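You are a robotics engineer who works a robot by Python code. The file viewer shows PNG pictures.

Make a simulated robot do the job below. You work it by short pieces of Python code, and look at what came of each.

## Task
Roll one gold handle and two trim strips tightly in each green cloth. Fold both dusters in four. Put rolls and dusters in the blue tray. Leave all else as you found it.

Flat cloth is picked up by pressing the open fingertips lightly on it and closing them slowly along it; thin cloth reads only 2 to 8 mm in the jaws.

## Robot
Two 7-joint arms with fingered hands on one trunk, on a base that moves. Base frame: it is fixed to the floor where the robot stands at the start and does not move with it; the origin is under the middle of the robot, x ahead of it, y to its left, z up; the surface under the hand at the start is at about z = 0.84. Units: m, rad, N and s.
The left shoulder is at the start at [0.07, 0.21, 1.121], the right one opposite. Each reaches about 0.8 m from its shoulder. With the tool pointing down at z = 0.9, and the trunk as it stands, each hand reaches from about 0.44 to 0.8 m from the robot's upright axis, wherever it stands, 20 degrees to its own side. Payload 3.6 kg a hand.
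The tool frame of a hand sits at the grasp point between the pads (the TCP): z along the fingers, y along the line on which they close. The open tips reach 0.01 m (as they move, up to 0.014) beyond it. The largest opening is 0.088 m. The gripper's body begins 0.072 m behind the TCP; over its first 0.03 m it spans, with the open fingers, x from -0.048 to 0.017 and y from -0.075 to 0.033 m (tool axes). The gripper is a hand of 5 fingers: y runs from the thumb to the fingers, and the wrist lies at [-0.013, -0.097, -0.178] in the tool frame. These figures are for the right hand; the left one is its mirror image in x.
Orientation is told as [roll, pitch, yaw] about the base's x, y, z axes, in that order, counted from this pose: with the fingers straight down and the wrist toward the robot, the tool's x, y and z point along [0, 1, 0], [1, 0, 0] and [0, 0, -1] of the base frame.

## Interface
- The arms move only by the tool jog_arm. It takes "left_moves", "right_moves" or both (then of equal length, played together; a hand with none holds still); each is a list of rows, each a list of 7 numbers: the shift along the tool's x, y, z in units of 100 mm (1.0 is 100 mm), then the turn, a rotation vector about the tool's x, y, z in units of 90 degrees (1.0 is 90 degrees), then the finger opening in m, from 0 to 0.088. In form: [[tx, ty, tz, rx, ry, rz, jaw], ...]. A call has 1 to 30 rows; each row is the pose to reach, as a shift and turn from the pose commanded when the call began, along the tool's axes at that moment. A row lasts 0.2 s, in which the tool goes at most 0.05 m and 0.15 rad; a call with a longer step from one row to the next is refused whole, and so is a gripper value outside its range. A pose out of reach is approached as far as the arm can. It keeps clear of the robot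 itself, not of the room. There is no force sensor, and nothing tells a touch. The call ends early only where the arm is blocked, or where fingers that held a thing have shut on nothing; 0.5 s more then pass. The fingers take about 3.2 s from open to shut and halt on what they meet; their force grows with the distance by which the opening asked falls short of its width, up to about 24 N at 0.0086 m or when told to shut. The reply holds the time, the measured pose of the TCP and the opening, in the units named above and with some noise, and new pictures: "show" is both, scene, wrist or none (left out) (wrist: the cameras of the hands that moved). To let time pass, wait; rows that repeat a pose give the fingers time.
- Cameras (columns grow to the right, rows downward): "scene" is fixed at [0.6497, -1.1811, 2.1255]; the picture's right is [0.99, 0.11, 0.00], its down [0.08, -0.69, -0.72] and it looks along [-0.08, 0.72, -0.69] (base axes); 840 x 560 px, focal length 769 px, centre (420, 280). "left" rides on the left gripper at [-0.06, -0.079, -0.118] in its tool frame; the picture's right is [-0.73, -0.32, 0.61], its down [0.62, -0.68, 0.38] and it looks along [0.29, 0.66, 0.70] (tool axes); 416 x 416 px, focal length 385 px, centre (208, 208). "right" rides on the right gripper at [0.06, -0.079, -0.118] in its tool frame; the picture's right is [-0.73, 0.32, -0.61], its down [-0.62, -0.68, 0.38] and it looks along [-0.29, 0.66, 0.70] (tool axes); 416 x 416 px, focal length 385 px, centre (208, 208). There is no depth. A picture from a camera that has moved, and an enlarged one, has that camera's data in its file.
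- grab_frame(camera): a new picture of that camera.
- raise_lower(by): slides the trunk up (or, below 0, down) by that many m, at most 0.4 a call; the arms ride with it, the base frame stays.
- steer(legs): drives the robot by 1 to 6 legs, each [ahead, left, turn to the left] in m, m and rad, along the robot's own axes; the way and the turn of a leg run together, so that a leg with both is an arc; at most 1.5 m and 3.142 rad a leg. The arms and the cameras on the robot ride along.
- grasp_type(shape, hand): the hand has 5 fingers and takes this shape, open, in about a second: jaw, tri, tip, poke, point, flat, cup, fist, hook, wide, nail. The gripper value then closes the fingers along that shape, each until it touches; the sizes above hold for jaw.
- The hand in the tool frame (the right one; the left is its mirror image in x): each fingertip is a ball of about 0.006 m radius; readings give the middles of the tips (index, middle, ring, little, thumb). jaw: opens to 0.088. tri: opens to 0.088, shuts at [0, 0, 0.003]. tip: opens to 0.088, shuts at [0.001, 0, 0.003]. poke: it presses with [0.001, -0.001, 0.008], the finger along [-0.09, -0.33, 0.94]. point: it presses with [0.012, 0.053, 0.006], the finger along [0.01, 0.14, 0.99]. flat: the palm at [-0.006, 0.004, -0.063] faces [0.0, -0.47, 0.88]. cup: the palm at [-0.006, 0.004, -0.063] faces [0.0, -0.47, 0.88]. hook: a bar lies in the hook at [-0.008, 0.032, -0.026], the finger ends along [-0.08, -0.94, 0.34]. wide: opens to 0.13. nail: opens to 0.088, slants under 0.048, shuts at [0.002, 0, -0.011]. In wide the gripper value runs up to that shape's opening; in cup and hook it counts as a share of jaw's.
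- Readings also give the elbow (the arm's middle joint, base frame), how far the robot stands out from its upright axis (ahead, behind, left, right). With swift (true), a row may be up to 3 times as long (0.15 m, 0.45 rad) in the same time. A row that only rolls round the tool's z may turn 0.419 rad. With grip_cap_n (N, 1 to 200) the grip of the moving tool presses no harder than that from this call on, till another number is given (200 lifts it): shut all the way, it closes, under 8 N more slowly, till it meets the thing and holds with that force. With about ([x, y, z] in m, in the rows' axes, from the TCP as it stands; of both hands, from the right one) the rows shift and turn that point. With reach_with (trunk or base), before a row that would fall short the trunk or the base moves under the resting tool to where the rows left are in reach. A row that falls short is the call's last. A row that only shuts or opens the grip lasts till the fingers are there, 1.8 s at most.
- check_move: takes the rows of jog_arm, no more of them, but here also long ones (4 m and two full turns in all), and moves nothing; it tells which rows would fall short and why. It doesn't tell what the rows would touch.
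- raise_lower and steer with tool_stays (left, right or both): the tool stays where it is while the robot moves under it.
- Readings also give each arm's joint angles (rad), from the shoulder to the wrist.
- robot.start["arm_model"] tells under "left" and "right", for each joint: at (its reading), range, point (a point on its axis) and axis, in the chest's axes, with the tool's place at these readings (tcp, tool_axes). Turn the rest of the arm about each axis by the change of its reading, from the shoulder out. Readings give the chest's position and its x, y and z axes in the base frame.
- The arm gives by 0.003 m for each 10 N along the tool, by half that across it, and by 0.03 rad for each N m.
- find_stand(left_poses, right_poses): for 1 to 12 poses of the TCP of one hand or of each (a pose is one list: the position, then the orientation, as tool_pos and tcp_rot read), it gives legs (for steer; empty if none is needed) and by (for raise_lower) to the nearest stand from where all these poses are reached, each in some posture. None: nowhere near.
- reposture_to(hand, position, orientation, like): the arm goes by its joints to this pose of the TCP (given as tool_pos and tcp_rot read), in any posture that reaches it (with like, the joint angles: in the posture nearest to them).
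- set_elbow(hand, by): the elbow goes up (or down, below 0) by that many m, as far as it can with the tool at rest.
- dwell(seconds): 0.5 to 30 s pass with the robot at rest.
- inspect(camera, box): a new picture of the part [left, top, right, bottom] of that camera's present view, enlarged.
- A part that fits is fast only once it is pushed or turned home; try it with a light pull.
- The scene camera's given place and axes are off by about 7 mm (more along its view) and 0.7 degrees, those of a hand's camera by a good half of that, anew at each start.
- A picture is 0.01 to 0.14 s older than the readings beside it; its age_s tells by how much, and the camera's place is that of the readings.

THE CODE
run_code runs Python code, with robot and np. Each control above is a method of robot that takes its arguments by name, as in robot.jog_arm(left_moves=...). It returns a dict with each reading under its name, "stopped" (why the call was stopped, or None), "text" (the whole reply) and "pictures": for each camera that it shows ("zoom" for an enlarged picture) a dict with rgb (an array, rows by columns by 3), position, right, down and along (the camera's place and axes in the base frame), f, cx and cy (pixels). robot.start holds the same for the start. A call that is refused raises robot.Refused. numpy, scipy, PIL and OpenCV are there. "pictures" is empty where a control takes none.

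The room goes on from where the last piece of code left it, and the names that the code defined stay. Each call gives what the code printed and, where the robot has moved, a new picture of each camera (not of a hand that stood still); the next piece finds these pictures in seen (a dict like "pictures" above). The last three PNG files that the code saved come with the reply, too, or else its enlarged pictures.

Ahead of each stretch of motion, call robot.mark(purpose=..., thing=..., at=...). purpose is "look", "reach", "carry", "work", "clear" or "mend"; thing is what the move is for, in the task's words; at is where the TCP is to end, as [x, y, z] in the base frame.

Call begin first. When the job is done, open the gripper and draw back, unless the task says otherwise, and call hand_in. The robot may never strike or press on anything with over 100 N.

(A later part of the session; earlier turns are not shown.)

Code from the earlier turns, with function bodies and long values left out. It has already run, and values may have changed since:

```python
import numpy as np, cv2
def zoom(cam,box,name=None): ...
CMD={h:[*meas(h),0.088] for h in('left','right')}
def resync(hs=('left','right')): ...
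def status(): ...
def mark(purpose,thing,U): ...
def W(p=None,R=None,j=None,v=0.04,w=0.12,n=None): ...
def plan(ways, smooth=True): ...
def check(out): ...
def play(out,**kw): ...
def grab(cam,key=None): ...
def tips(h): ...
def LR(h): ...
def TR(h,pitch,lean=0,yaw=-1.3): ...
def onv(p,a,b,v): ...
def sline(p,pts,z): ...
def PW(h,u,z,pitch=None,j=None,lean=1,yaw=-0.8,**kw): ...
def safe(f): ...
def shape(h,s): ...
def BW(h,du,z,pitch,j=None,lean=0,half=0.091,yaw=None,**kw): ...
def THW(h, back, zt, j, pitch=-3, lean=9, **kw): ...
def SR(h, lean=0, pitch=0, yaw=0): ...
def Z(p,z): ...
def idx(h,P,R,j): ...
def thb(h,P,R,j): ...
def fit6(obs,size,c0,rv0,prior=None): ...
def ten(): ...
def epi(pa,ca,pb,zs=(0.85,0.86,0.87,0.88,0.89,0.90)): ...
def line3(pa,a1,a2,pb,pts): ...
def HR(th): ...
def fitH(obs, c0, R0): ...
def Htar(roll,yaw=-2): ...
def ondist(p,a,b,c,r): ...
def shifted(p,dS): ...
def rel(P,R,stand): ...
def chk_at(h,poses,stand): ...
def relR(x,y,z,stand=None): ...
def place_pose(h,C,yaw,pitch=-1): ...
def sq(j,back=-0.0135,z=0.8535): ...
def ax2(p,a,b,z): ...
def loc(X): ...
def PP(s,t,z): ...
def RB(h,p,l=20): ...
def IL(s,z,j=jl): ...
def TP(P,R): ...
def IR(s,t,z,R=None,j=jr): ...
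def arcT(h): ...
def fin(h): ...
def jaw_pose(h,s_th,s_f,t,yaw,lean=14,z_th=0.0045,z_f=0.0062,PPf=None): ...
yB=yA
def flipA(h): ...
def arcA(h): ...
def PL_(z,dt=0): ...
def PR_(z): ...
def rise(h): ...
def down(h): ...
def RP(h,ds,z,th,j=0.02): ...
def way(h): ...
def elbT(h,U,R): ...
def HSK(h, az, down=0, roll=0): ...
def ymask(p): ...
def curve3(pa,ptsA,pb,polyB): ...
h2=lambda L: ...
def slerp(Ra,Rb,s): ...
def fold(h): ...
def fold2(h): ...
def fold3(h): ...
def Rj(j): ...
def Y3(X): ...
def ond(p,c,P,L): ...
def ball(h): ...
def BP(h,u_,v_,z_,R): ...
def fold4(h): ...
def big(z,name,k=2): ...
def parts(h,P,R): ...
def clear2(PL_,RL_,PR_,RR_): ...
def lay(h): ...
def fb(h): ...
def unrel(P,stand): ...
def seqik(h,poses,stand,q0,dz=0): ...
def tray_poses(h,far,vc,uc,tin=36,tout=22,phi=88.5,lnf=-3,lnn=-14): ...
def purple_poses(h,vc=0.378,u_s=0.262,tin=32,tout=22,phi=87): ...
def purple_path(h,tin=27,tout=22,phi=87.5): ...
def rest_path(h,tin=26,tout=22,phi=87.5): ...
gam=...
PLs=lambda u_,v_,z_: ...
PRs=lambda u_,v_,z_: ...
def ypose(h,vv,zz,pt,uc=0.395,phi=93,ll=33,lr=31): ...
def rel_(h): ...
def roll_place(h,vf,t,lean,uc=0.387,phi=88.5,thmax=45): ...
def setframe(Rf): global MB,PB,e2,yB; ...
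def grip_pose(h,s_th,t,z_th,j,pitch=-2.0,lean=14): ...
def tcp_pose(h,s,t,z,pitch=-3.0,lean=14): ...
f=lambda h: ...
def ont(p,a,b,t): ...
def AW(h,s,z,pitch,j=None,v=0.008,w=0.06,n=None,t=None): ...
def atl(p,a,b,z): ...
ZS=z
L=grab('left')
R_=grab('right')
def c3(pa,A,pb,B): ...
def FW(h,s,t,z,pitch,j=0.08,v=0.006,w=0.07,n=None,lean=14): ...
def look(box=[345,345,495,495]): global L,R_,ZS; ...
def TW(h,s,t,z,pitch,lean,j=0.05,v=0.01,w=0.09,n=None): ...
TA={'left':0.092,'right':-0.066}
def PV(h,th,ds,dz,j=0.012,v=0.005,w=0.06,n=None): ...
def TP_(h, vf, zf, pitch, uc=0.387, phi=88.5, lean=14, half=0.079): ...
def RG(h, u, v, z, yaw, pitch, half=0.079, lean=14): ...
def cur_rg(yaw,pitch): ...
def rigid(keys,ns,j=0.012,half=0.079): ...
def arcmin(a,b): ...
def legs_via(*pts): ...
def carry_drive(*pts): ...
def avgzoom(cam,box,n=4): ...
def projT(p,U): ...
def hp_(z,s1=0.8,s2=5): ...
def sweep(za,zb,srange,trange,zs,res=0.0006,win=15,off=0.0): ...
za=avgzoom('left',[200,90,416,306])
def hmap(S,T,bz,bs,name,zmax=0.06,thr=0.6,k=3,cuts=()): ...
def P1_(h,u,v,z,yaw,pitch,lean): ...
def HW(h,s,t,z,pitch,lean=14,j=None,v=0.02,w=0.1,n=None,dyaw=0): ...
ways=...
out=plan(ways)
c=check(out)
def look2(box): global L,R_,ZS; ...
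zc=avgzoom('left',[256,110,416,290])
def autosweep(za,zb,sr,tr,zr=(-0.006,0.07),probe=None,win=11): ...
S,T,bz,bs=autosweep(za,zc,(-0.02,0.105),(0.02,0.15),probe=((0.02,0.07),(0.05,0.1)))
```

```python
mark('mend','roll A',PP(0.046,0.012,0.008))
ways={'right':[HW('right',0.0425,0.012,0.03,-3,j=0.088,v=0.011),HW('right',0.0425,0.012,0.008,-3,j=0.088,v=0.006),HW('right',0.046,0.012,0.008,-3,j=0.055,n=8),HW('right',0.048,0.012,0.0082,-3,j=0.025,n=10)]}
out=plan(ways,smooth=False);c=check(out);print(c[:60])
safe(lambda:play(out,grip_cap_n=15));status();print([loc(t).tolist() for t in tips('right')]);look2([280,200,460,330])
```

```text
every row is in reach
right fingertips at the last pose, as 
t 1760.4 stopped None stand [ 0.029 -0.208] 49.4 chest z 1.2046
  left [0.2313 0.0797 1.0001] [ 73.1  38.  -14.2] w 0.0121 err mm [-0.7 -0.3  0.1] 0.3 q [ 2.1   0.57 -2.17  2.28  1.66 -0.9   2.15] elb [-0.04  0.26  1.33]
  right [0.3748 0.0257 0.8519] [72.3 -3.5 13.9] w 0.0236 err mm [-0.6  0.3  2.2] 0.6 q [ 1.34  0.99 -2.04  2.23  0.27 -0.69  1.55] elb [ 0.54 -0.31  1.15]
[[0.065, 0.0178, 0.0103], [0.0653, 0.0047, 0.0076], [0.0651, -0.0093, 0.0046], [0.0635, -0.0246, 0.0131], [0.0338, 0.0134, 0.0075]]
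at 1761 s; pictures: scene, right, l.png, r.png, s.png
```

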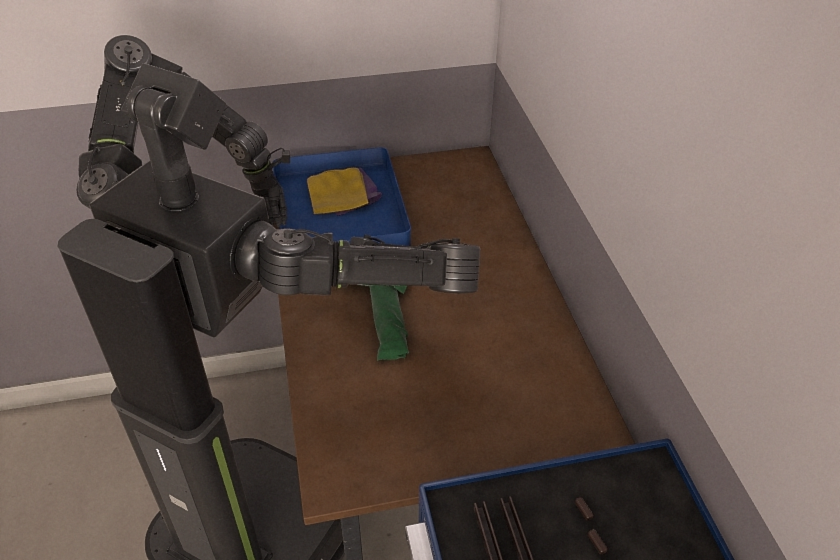

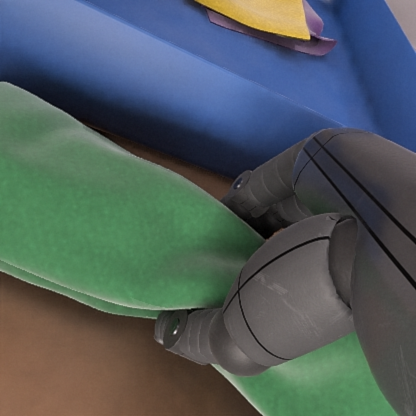

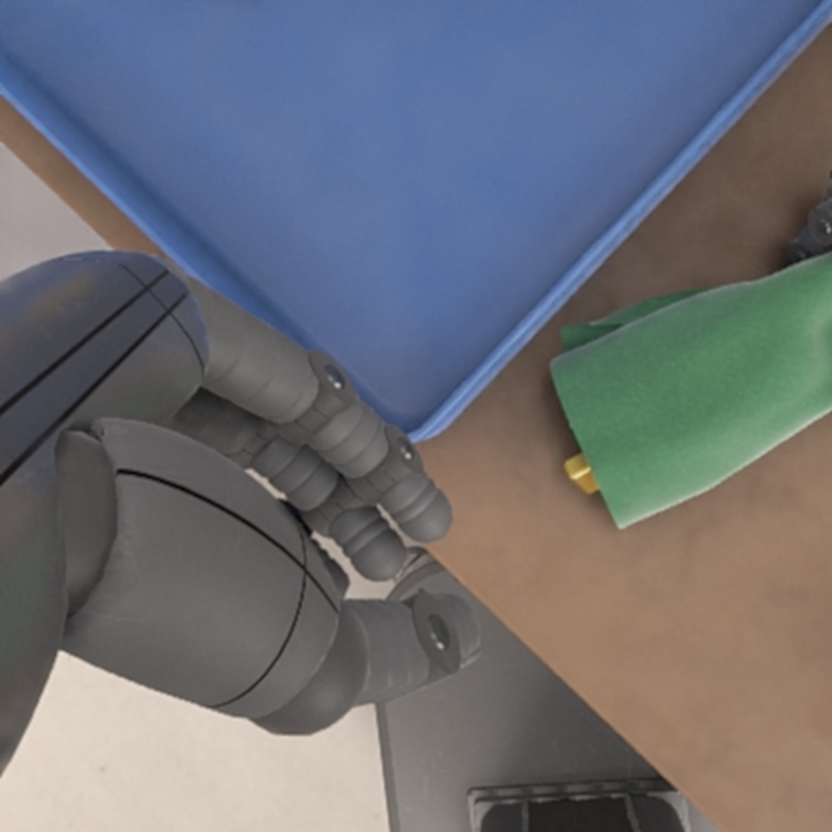

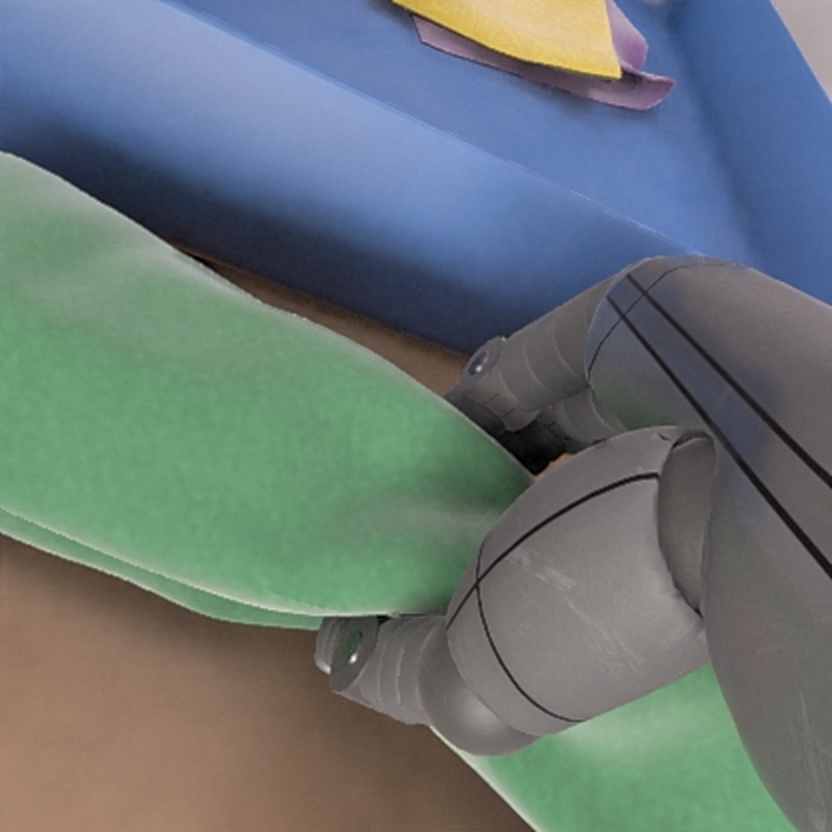

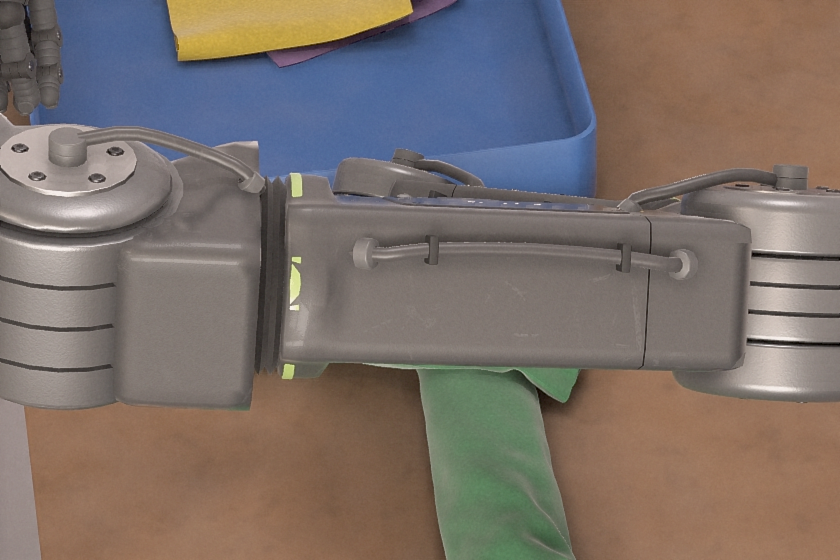

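```python
z3=zoom('left',[260,150,380,270]);gam(z3,'l.png',0.7,2);z3['cam']='left'
zc=avgzoom('left',[256,110,416,290]);zd=avgzoom('right',[0,70,270,340])
print([atl(L,*c,z).tolist() for c in((283,232),(290,227),(294,246)) for z in(0.008,0.02)])
print('end',[atl(L,*c,0.025).tolist() for c in((276,182),(295,232),(310,263))],'tail',[atl(L,*c,0.002).tolist() for c in((281,164),(330,148))])
S,T,bz,bs=autosweep(zc,zd,(-0.01,0.1),(0.02,0.14),probe=((0.02,0.06),(0.04,0.08)),win=11)
hmap(S,T,bz,bs,'h.png',cuts=(0.11,0.095,0.08,0.065,0.05,0.035),thr=0.6,zmax=0.06)
```

```text
[[0.0464, 0.1269, 0.008], [0.0474, 0.1272, 0.02], [0.0471, 0.1204, 0.008], [0.0481, 0.121, 0.02], [0.0331, 0.1249, 0.008], [0.0347, 0.1253, 0.02]]
end [[0.0816, 0.1139, 0.025], [0.0437, 0.1199, 0.025], [0.0194, 0.1216, 0.025]] tail [[0.0926, 0.102, 0.002], [0.0847, 0.0641, 0.002]]
match [ 0.5302 -0.003 ]
at 1761 s; pictures: l.png, h.png
```

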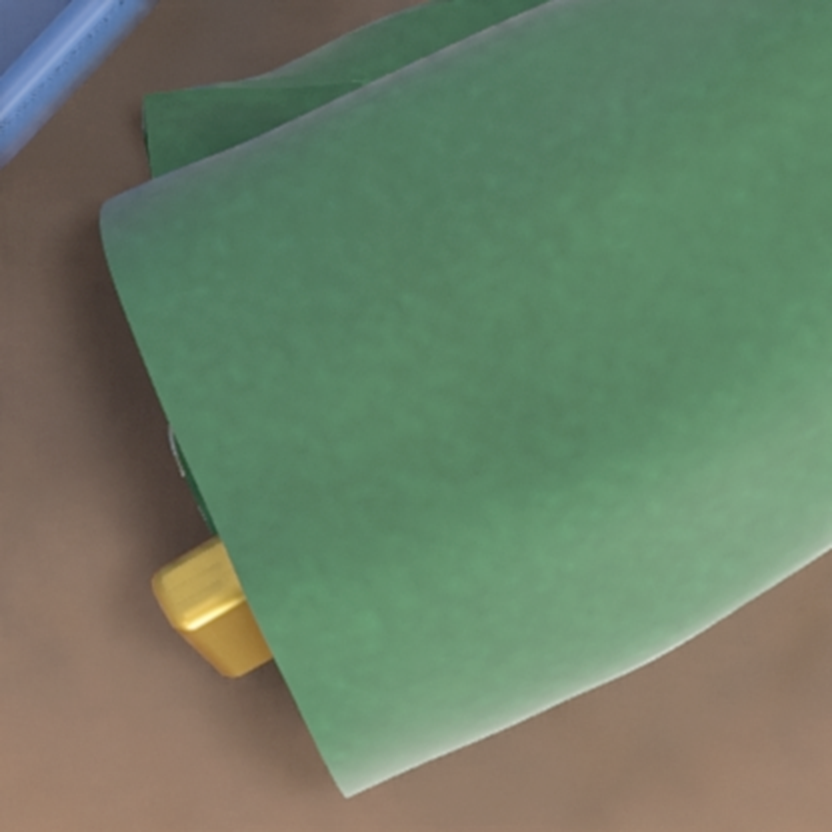

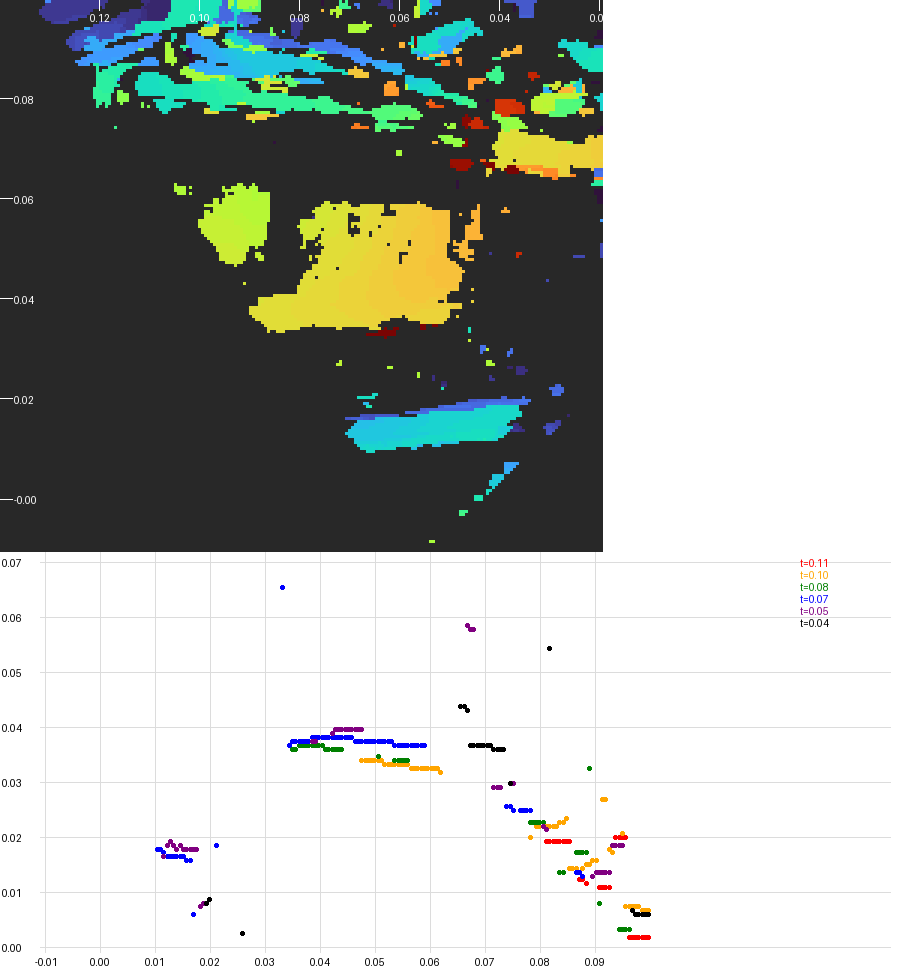

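```python
ways={'right':[HW('right',0.048,0.012,0.009,-3,j=0.010,n=6)]}
out=plan(ways,smooth=False)
safe(lambda:play(out,grip_cap_n=15));status();print([loc(t).tolist() for t in tips('right')])
L=grab('left');R_=grab('right');gam(R_,'r.png',0.75,2)
z3=zoom('left',[250,100,416,266]);gam(z3,'l.png',0.7,2);z3['cam']='left'
```

```text
t 1763.0 stopped None stand [ 0.029 -0.208] 49.4 chest z 1.2047
  left [0.2312 0.0796 1.0003] [ 73.1  38.  -14.2] w 0.0121 err mm [-0.8 -0.4  0.3] 0.3 q [ 2.1   0.57 -2.17  2.28  1.66 -0.9   2.15] elb [-0.04  0.26  1.33]
  right [0.3745 0.0258 0.8527] [72.4 -3.4 13.9] w 0.0152 err mm [-0.9  0.4  2.2] 0.6 q [ 1.35  0.99 -2.04  2.23  0.28 -0.69  1.54] elb [ 0.54 -0.31  1.15]
[[0.0631, 0.0175, 0.0105], [0.061, 0.0033, 0.007], [0.0618, -0.0104, 0.0052], [0.0615, -0.0241, 0.0123], [0.0352, 0.0128, 0.0085]]
at 1763 s; pictures: scene, right, r.png, l.png
```

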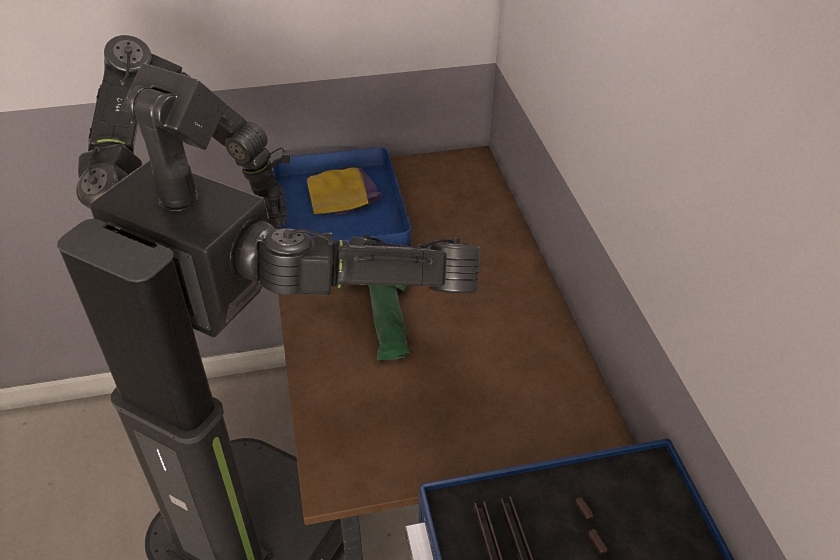

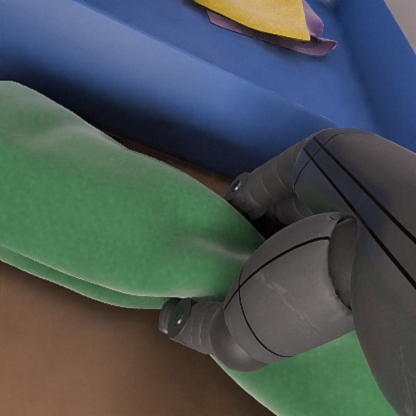

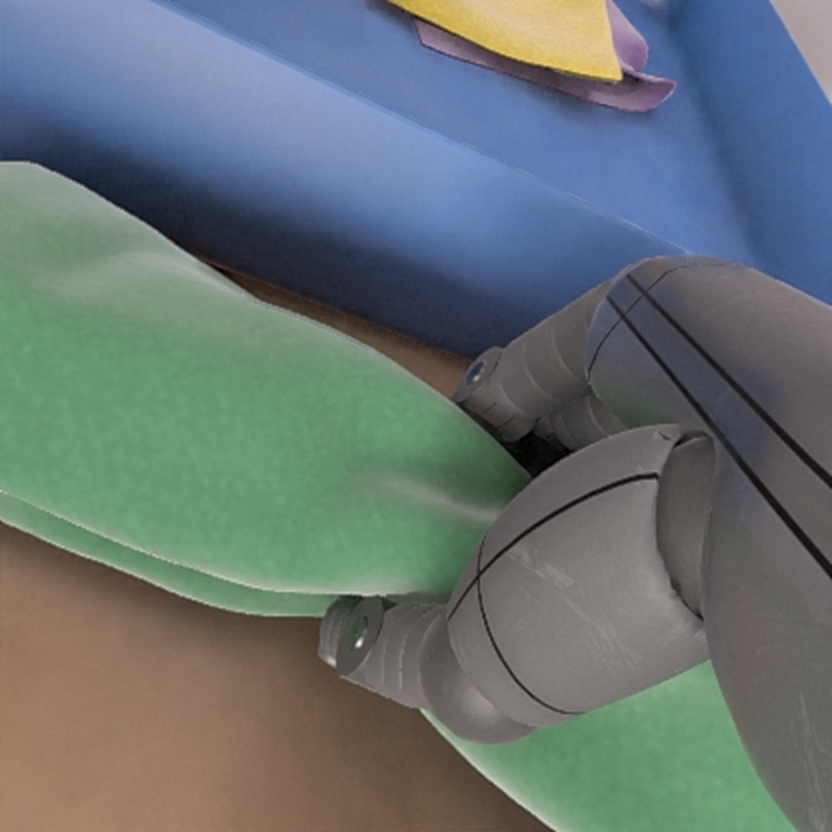

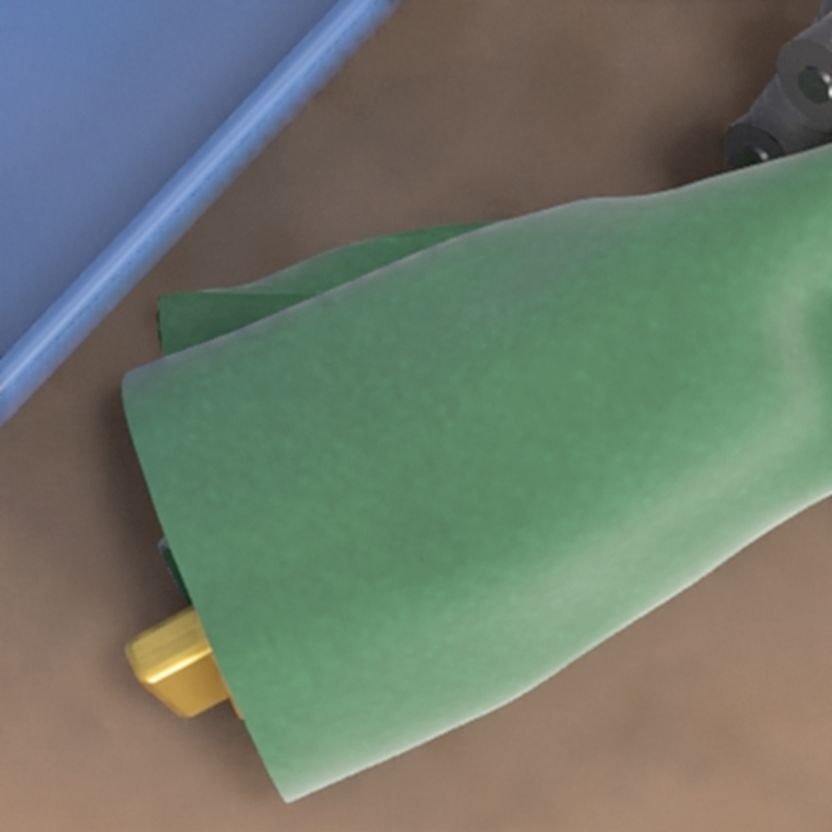

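```python
mark('carry','roll A',PP(0.045,0.012,0.04))
ways={'right':[HW('right',0.047,0.012,0.020,0,lean=15,j=0.004,v=0.003),HW('right',0.044,0.012,0.042,8,lean=17,j=0.004,v=0.005)]}
out=plan(ways,smooth=False);print(check(out)[:40])
safe(lambda:play(out,grip_cap_n=15));status();print([loc(t).tolist() for t in tips('right')])
L=grab('left');R_=grab('right');gam(R_,'r.png',0.75,2)
z3=zoom('left',[230,100,416,286]);gam(z3,'l.png',0.7,2);z3['cam']='left'
ZS=zoom('scene',[300,220,440,320]);gam(ZS,'s.png',0.75);ZS['cam']='scene'
```

```text
every row is in reach
right fingertips a
t 1766.0 stopped None stand [ 0.029 -0.208] 49.4 chest z 1.2043
  left [0.2317 0.0795 1.0002] [ 73.1  38.  -14.2] w 0.0121 err mm [-0.3 -0.5  0.2] 0.3 q [ 2.1   0.57 -2.16  2.28  1.66 -0.9   2.15] elb [-0.04  0.26  1.33]
  right [0.3736 0.0205 0.8842] [72.   8.1 16.8] w 0.0099 err mm [-0.6 -1.   0.7] 0.2 q [ 1.62  0.94 -2.16  2.22  0.79 -0.66  1.36] elb [ 0.54 -0.29  1.2 ]
[[0.0524, 0.0183, 0.0408], [0.0509, 0.0035, 0.0385], [0.0463, -0.009, 0.037], [0.0505, -0.0245, 0.0402], [0.0405, 0.0133, 0.044]]
at 1767 s; pictures: scene, right, r.png, l.png, s.png
```

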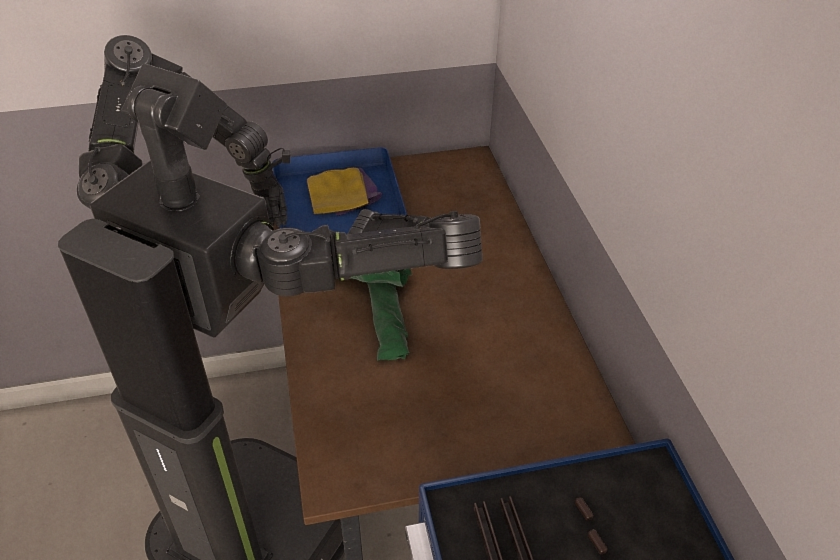

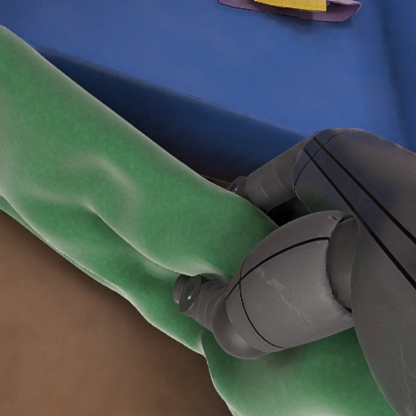

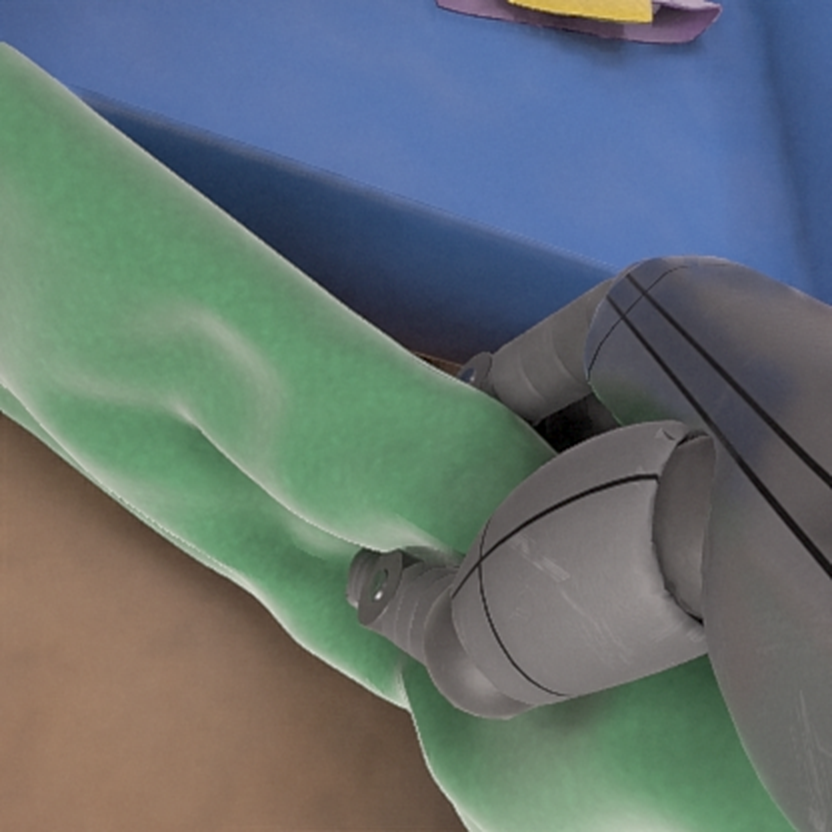

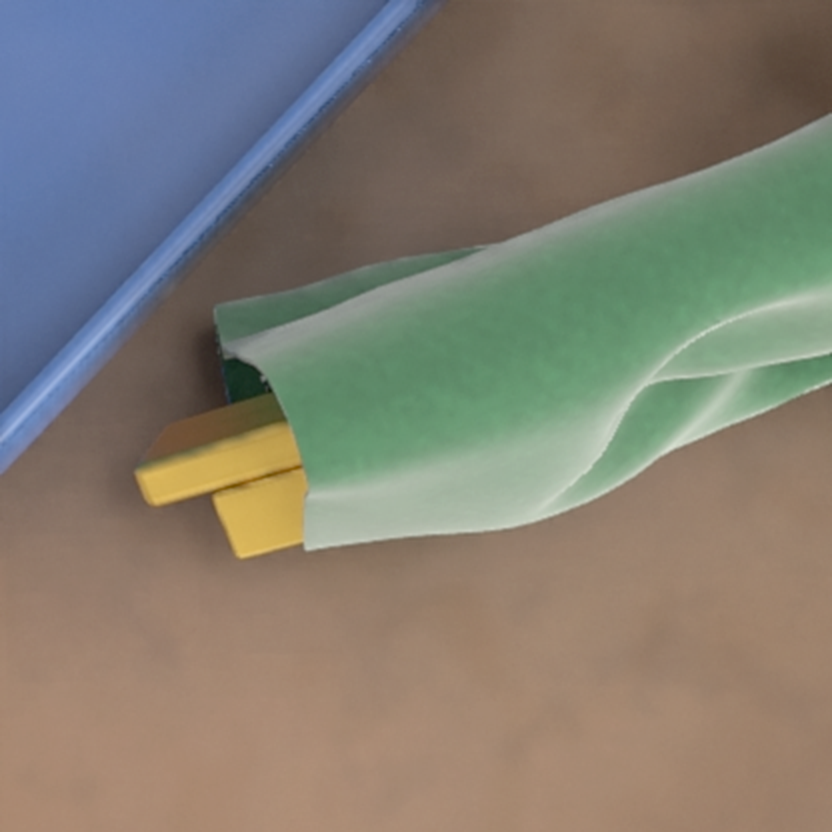

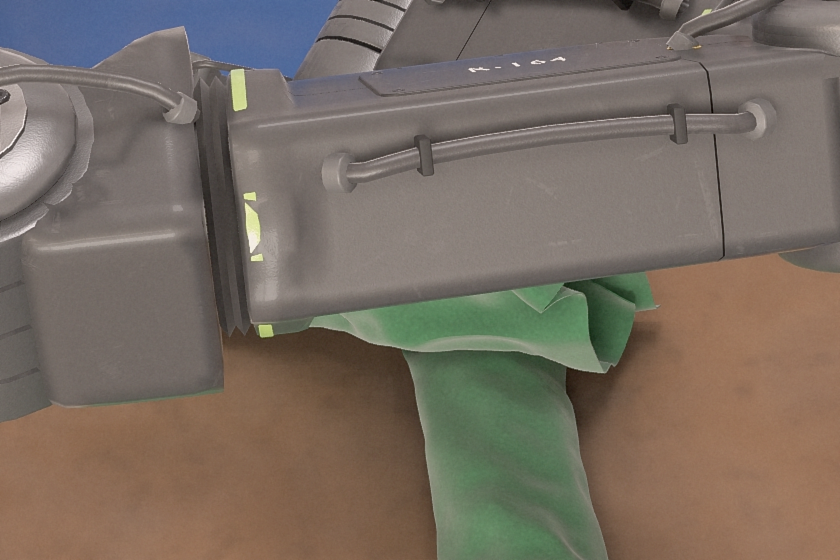

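```python
z2=zoom('scene',[378,260,424,294]);gam(z2,'s2.png',0.65);z2['cam']='scene'
z4=zoom('left',[250,165,330,245]);gam(z4,'l.png',0.6,2);z4['cam']='left'
z5=zoom('right',[180,300,416,416]);gam(z5,'r.png',0.65,2);z5['cam']='right'
print('handle',[atl(z3,c/2,r/2,z).tolist() for c,r in((137,470),(153,504),(240,558),(213,495)) for z in(0.003,0.022)])
print('cloth end',[atl(z3,c/2,r/2,z).tolist() for c,r,z in((305,549,0.012),(308,490,0.028),(272,385,0.03),(222,350,0.025),(215,307,0.003))])
```

```text
handle [[0.0725, 0.1311, 0.003], [0.0724, 0.1313, 0.022], [0.066, 0.1317, 0.003], [0.0663, 0.1318, 0.022], [0.0505, 0.1233, 0.003], [0.0518, 0.124, 0.022], [0.0623, 0.1219, 0.003], [0.0629, 0.1227, 0.022]]
cloth end [[0.0472, 0.1135, 0.012], [0.0565, 0.1097, 0.028], [0.0737, 0.1065, 0.03], [0.0826, 0.1101, 0.025], [0.0905, 0.1056, 0.003]]
at 1769 s; pictures: s2.png, l.png, r.png
```

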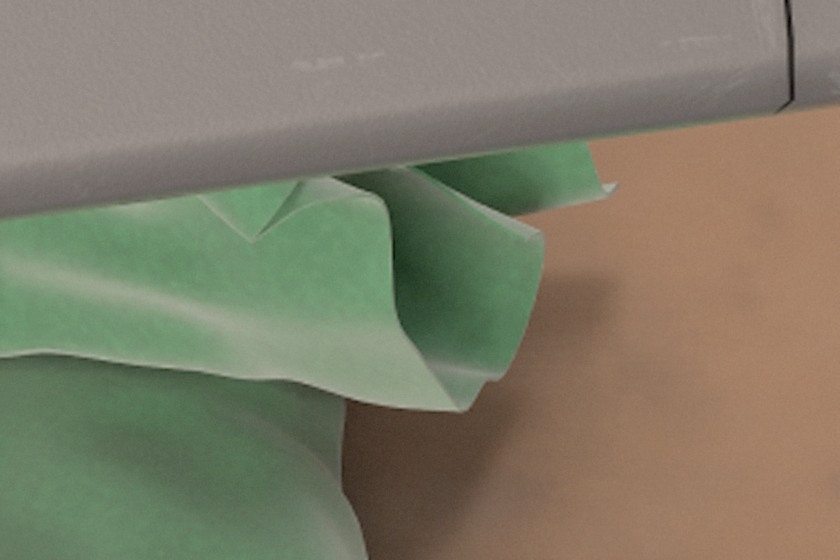

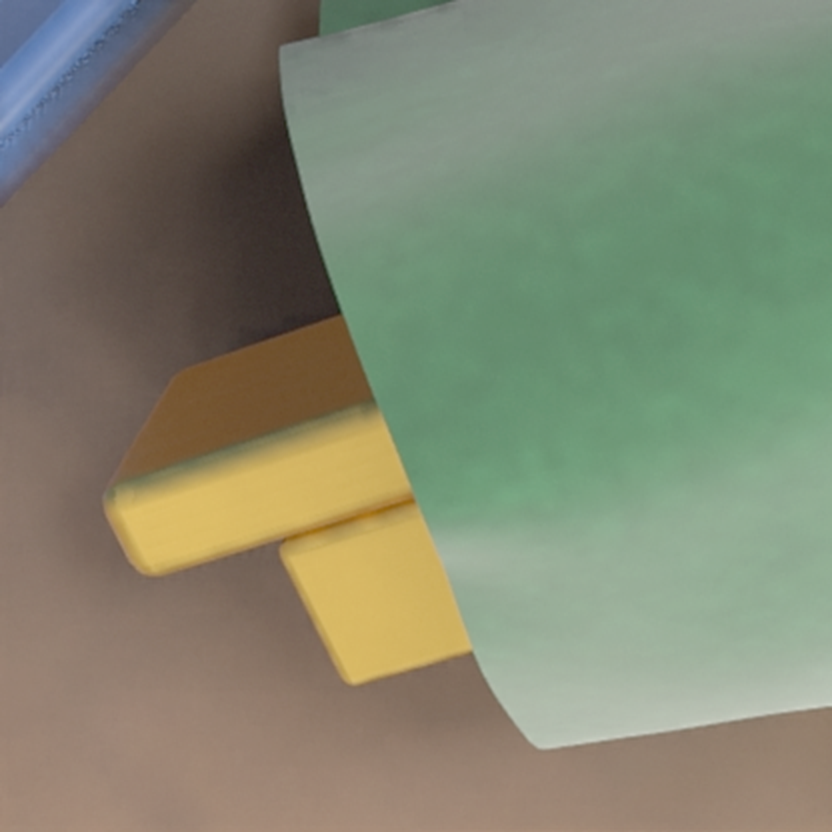

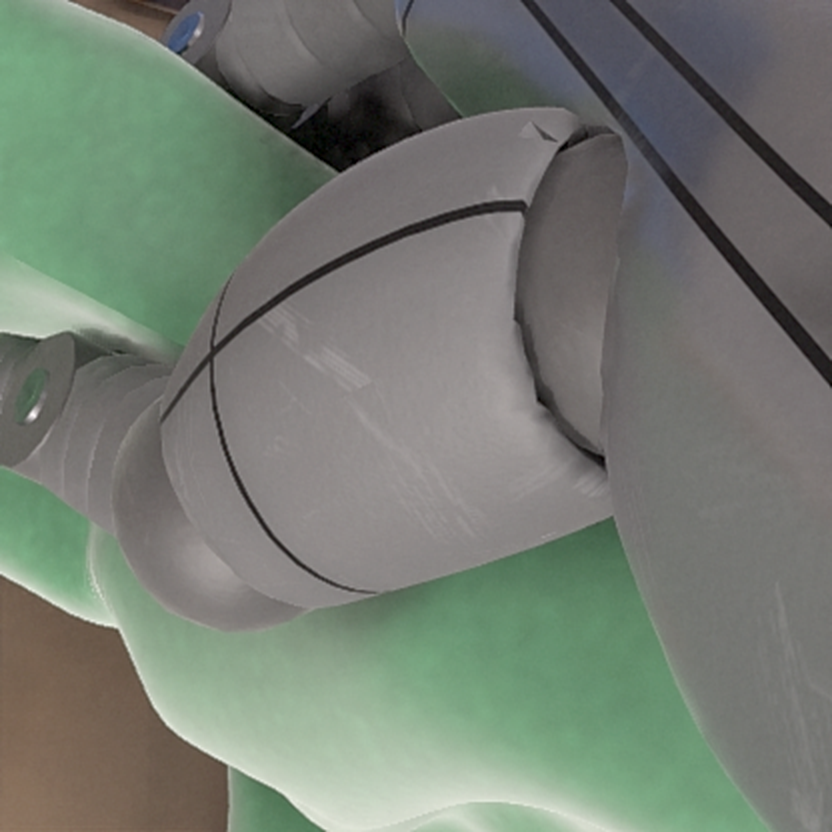

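```python
mark('carry','roll A',PP(0.044,0.012,0.075))
ways={'right':[HW('right',0.044,0.012,0.074,8,lean=23,j=0.0,v=0.005)]}
out=plan(ways,smooth=False);print(check(out)[:40])
safe(lambda:play(out,grip_cap_n=18));status();print([loc(t).tolist() for t in tips('right')])
L=grab('left');R_=grab('right');gam(R_,'r.png',0.75,2)
z3=zoom('left',[230,100,416,286]);gam(z3,'l.png',0.7,2);z3['cam']='left'
ZS=zoom('scene',[320,230,440,310]);gam(ZS,'s.png',0.75);ZS['cam']='scene'
```

```text
every row is in reach
right fingertips a
t 1771.3 stopped None stand [ 0.029 -0.208] 49.4 chest z 1.2043
  left [0.2316 0.0795 1.0002] [ 73.1  38.  -14.2] w 0.0121 err mm [-0.4 -0.5  0.2] 0.3 q [ 2.1   0.57 -2.16  2.28  1.66 -0.9   2.15] elb [-0.04  0.26  1.33]
  right [0.3738 0.0211 0.9157] [71.9  8.2 23.1] w 0.0053 err mm [-0.4 -0.5  0.2] 0.2 q [ 1.7   1.01 -2.16  2.24  0.98 -0.58  1.26] elb [ 0.54 -0.31  1.21]
[[0.0529, 0.0188, 0.0703], [0.0499, 0.0054, 0.0678], [0.0454, -0.0099, 0.0658], [0.0483, -0.0247, 0.0692], [0.0423, 0.0134, 0.0747]]
at 1772 s; pictures: scene, right, r.png, l.png, s.png
```

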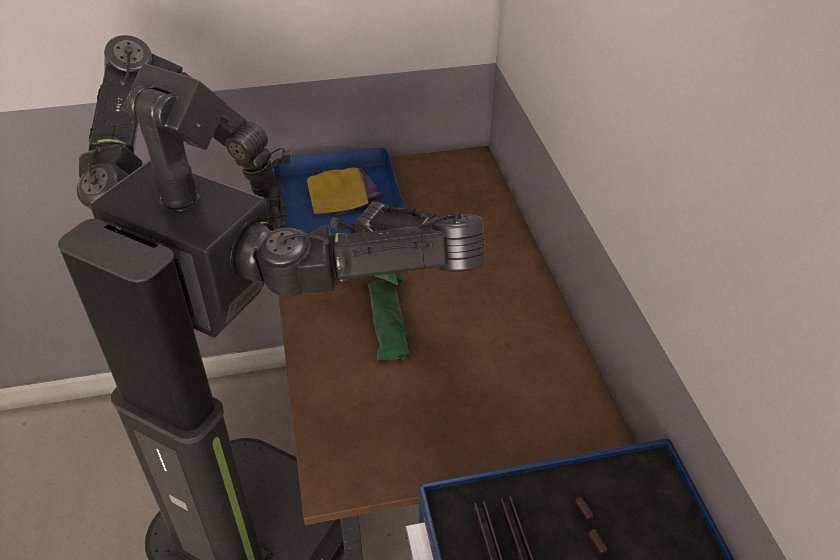

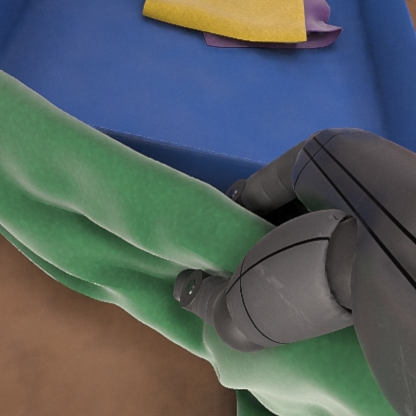

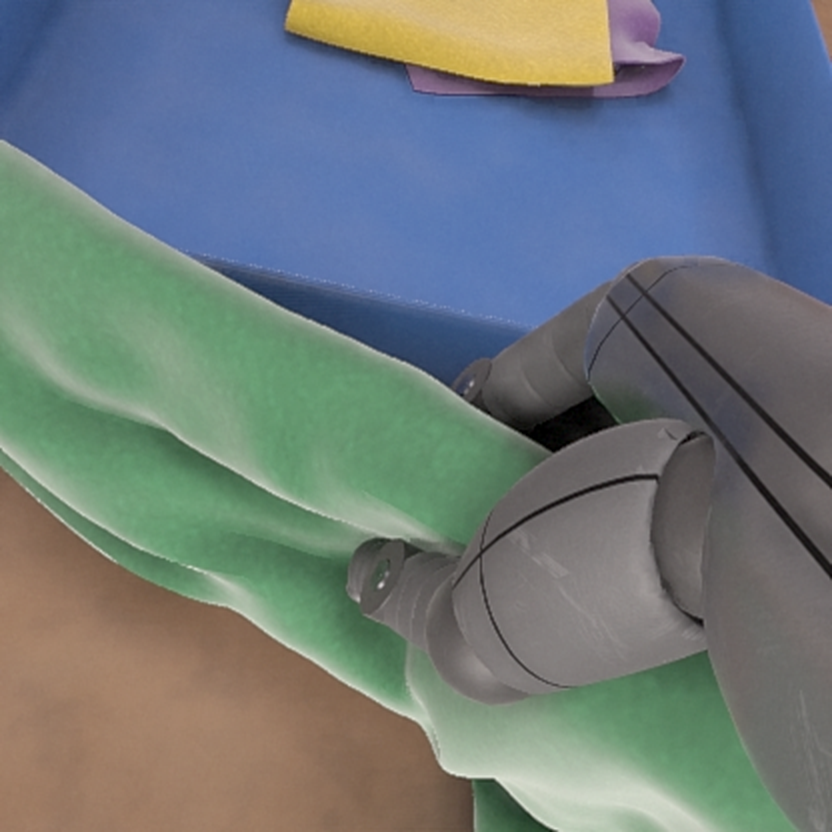

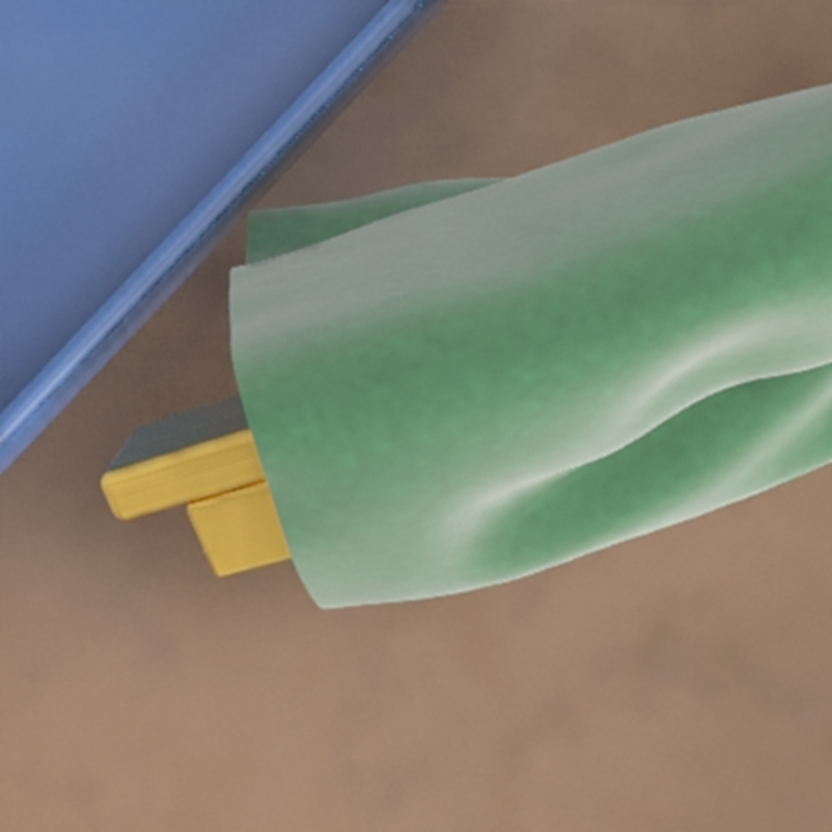

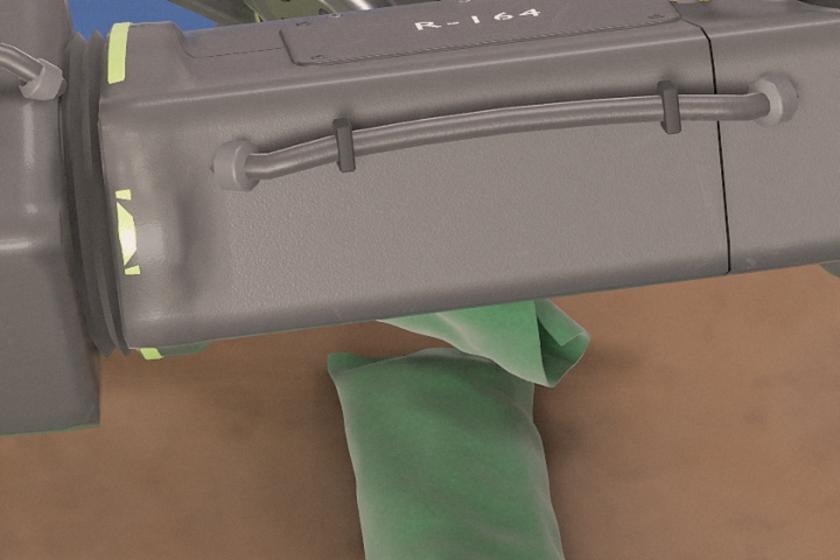

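```python
z2=zoom('scene',[372,262,412,290]);gam(z2,'s2.png',0.65);z2['cam']='scene'
z5=zoom('right',[200,290,416,416]);gam(z5,'r.png',0.65,2);z5['cam']='right'
print('handle end',[atl(z3,55,248,z).tolist() for z in(0.05,0.06,0.07)])
print('cloth left end',[atl(z3,c/2,r/2,z).tolist() for c,r,z in((323,607,0.05),(232,350,0.07),(232,268,0.06),(248,210,0.03))])
print('right end',[atl(ZS,*c,z).tolist() for c in((550,385),(588,340)) for z in(0.01,0.025,0.04)])
zc=avgzoom('left',[256,110,416,270]);zd=avgzoom('right',[0,60,280,340])
S,T,bz,bs=autosweep(zc,zd,(0.0,0.11),(0.02,0.14),zr=(0.02,0.12),probe=((0.04,0.07),(0.05,0.1)),win=11)
hmap(S,T,bz-0.04,bs,'h.png',cuts=(0.11,0.095,0.08,0.065,0.05,0.035),thr=0.6,zmax=0.07)
```

```text
handle end [[0.0709, 0.1369, 0.05], [0.0709, 0.1368, 0.06], [0.071, 0.1367, 0.07]]
cloth left end [[0.0417, 0.118, 0.05], [0.0801, 0.1128, 0.07], [0.0905, 0.1062, 0.06], [0.0995, 0.0961, 0.03]]
right end [[0.0271, -0.1079, 0.01], [0.0119, -0.1099, 0.025], [-0.0033, -0.1119, 0.04], [0.0505, -0.1185, 0.01], [0.035, -0.1203, 0.025], [0.0195, -0.1222, 0.04]]
match [0.484 0.003]
at 1772 s; pictures: s2.png, r.png, h.png
```

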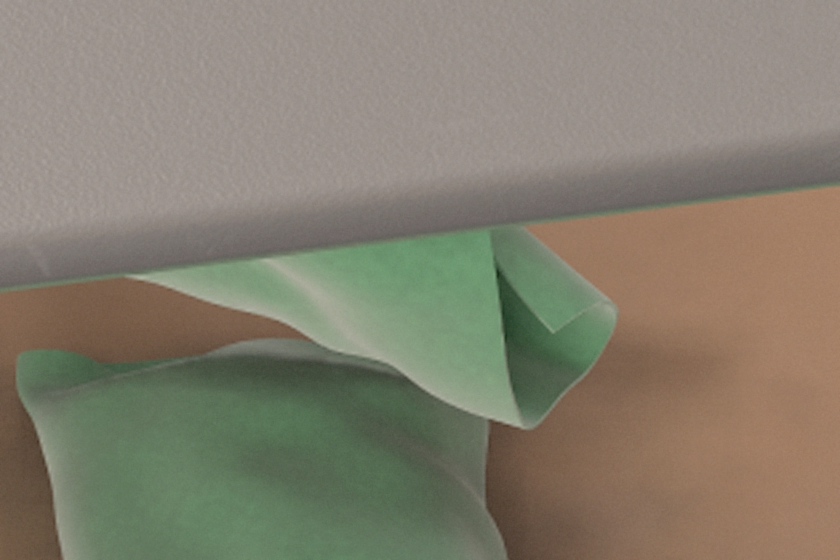

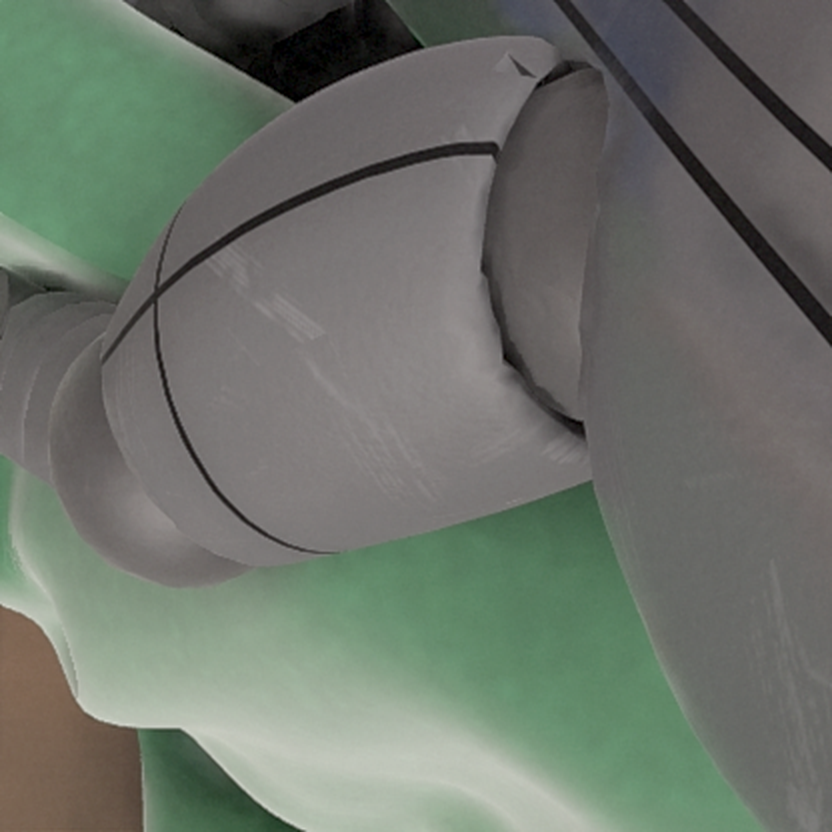

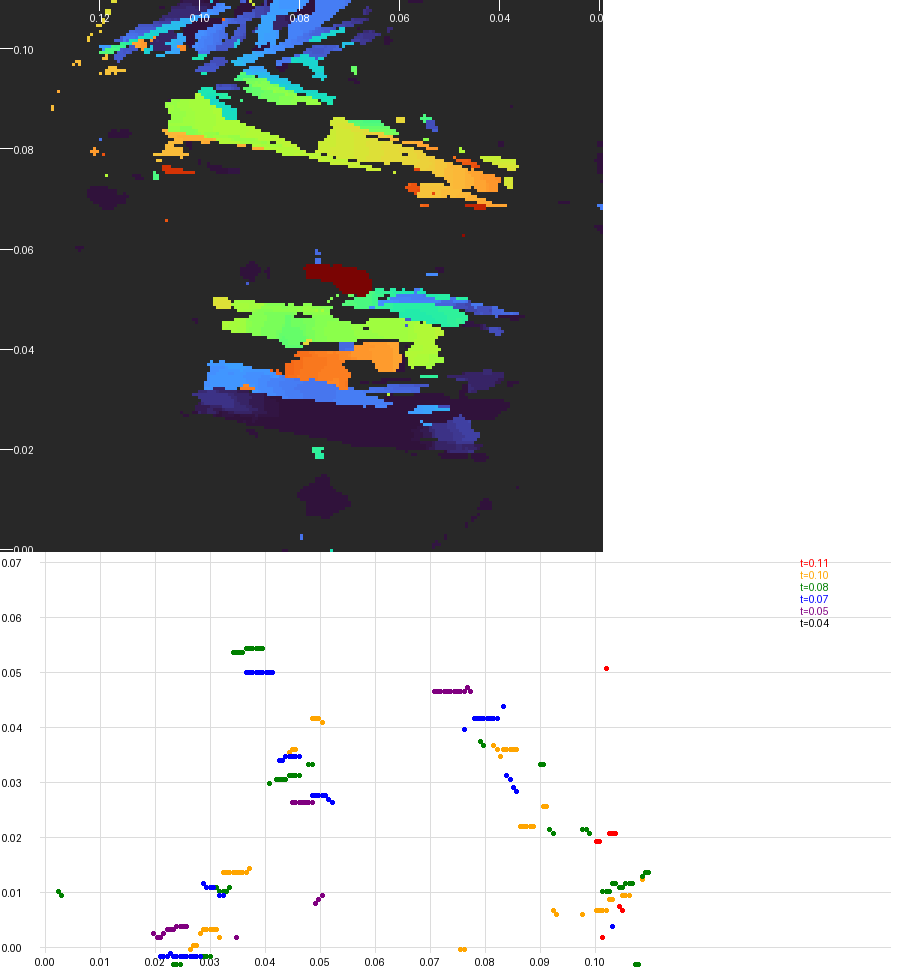

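```python
mark('carry','roll A',[0.385,0.155,0.915])
def TWp(u,v,z,yaw,pitch,lean,j=None,h='right',vv=0.014,w=0.08,n=None): return W([u,v,z],TR(h,pitch,lean,yaw),j,v=vv,w=w,n=n)
ways={'right':[TWp(0.376,0.026,0.955,74,8,21,n=4),TWp(0.382,0.06,0.975,88,10,20,n=4),TWp(0.385,0.115,0.968,99,12,19,n=5),TWp(0.385,0.150,0.945,100,12,19,n=4),TWp(0.385,0.155,0.915,100,12,19,n=4)],
      'left':[TWp(0.222,0.10,1.04,76,38,14,h='left',vv=0.02),TWp(0.215,0.14,1.055,80,38,14,h='left',vv=0.02),TWp(0.212,0.165,1.055,82,38,14,h='left',vv=0.02),W(),W()]}
out=plan(ways);c=check(out);print(c[:300],len(out['left']))
print([clear2(*out['left'][k][:2],*out['right'][k][:2])[0] for k in range(0,len(out['left']),3)])
```

```text
every row is in reach
left fingertips at the last pose, as now bent (base frame): [[0.152, 0.233, 1.046], [0.139, 0.228, 1.044], [0.125, 0.225, 1.043], [0.11, 0.228, 1.047], [0.151, 0.213, 1.061]]
right fingertips at the last pose, as now bent (base frame): [[0.306, 0.274, 0.911], [0.32, 0.277, 0.90 21
[(0.175, 'tcp', 'cam'), (0.187, 'tcp', 'cam'), (0.199, 'tcp', 'tcp'), (0.2, 'tcp', 'tcp'), (0.197, 'cam', 'cam'), (0.185, 'tcp', 'cam'), (0.177, 'tcp', 'cam')]
at 1772 s; pictures: scene
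```

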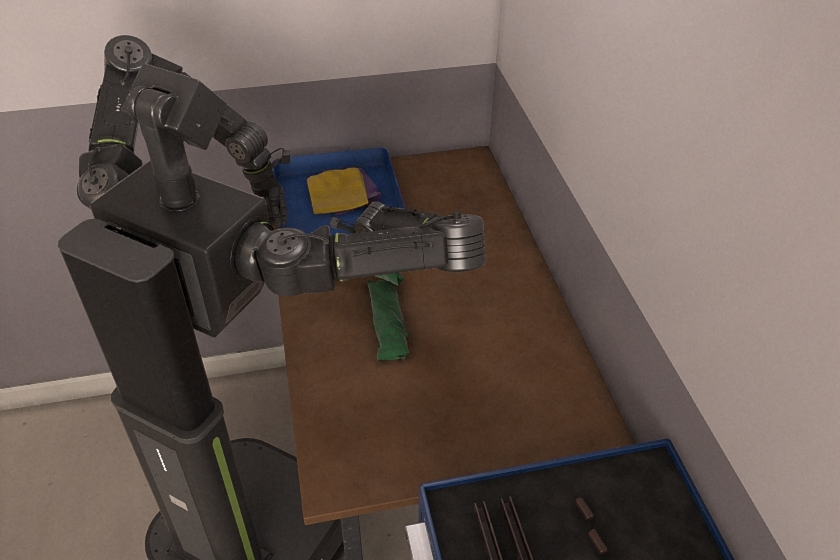

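```python
ways['right'][-1]=TWp(0.385,0.158,0.925,100,12,19,n=3)
out=plan(ways)
safe(lambda:play(out,grip_cap_n=18));status()
look2([270,150,430,275])
```

```text
t 1777.1 stopped None stand [ 0.029 -0.208] 49.4 chest z 1.2033
  left [0.2111 0.1648 1.0554] [ 81.9  37.9 -14.1] w 0.0121 err mm [-0.9 -0.2  0.4] 0.2 q [ 2.23  0.81 -2.17  2.18  1.85 -1.06  1.92] elb [-0.12  0.26  1.33]
  right [0.3849 0.1577 0.9257] [99.9 11.9 18.9] w 0.0053 err mm [-0.1 -0.3  0.7] 0.2 q [ 1.62  0.52 -1.95  1.54  1.93 -0.75  0.09] elb [ 0.51 -0.16  1.21]
at 1777 s; pictures: scene, right, left, l.png, r.png, s.png
```

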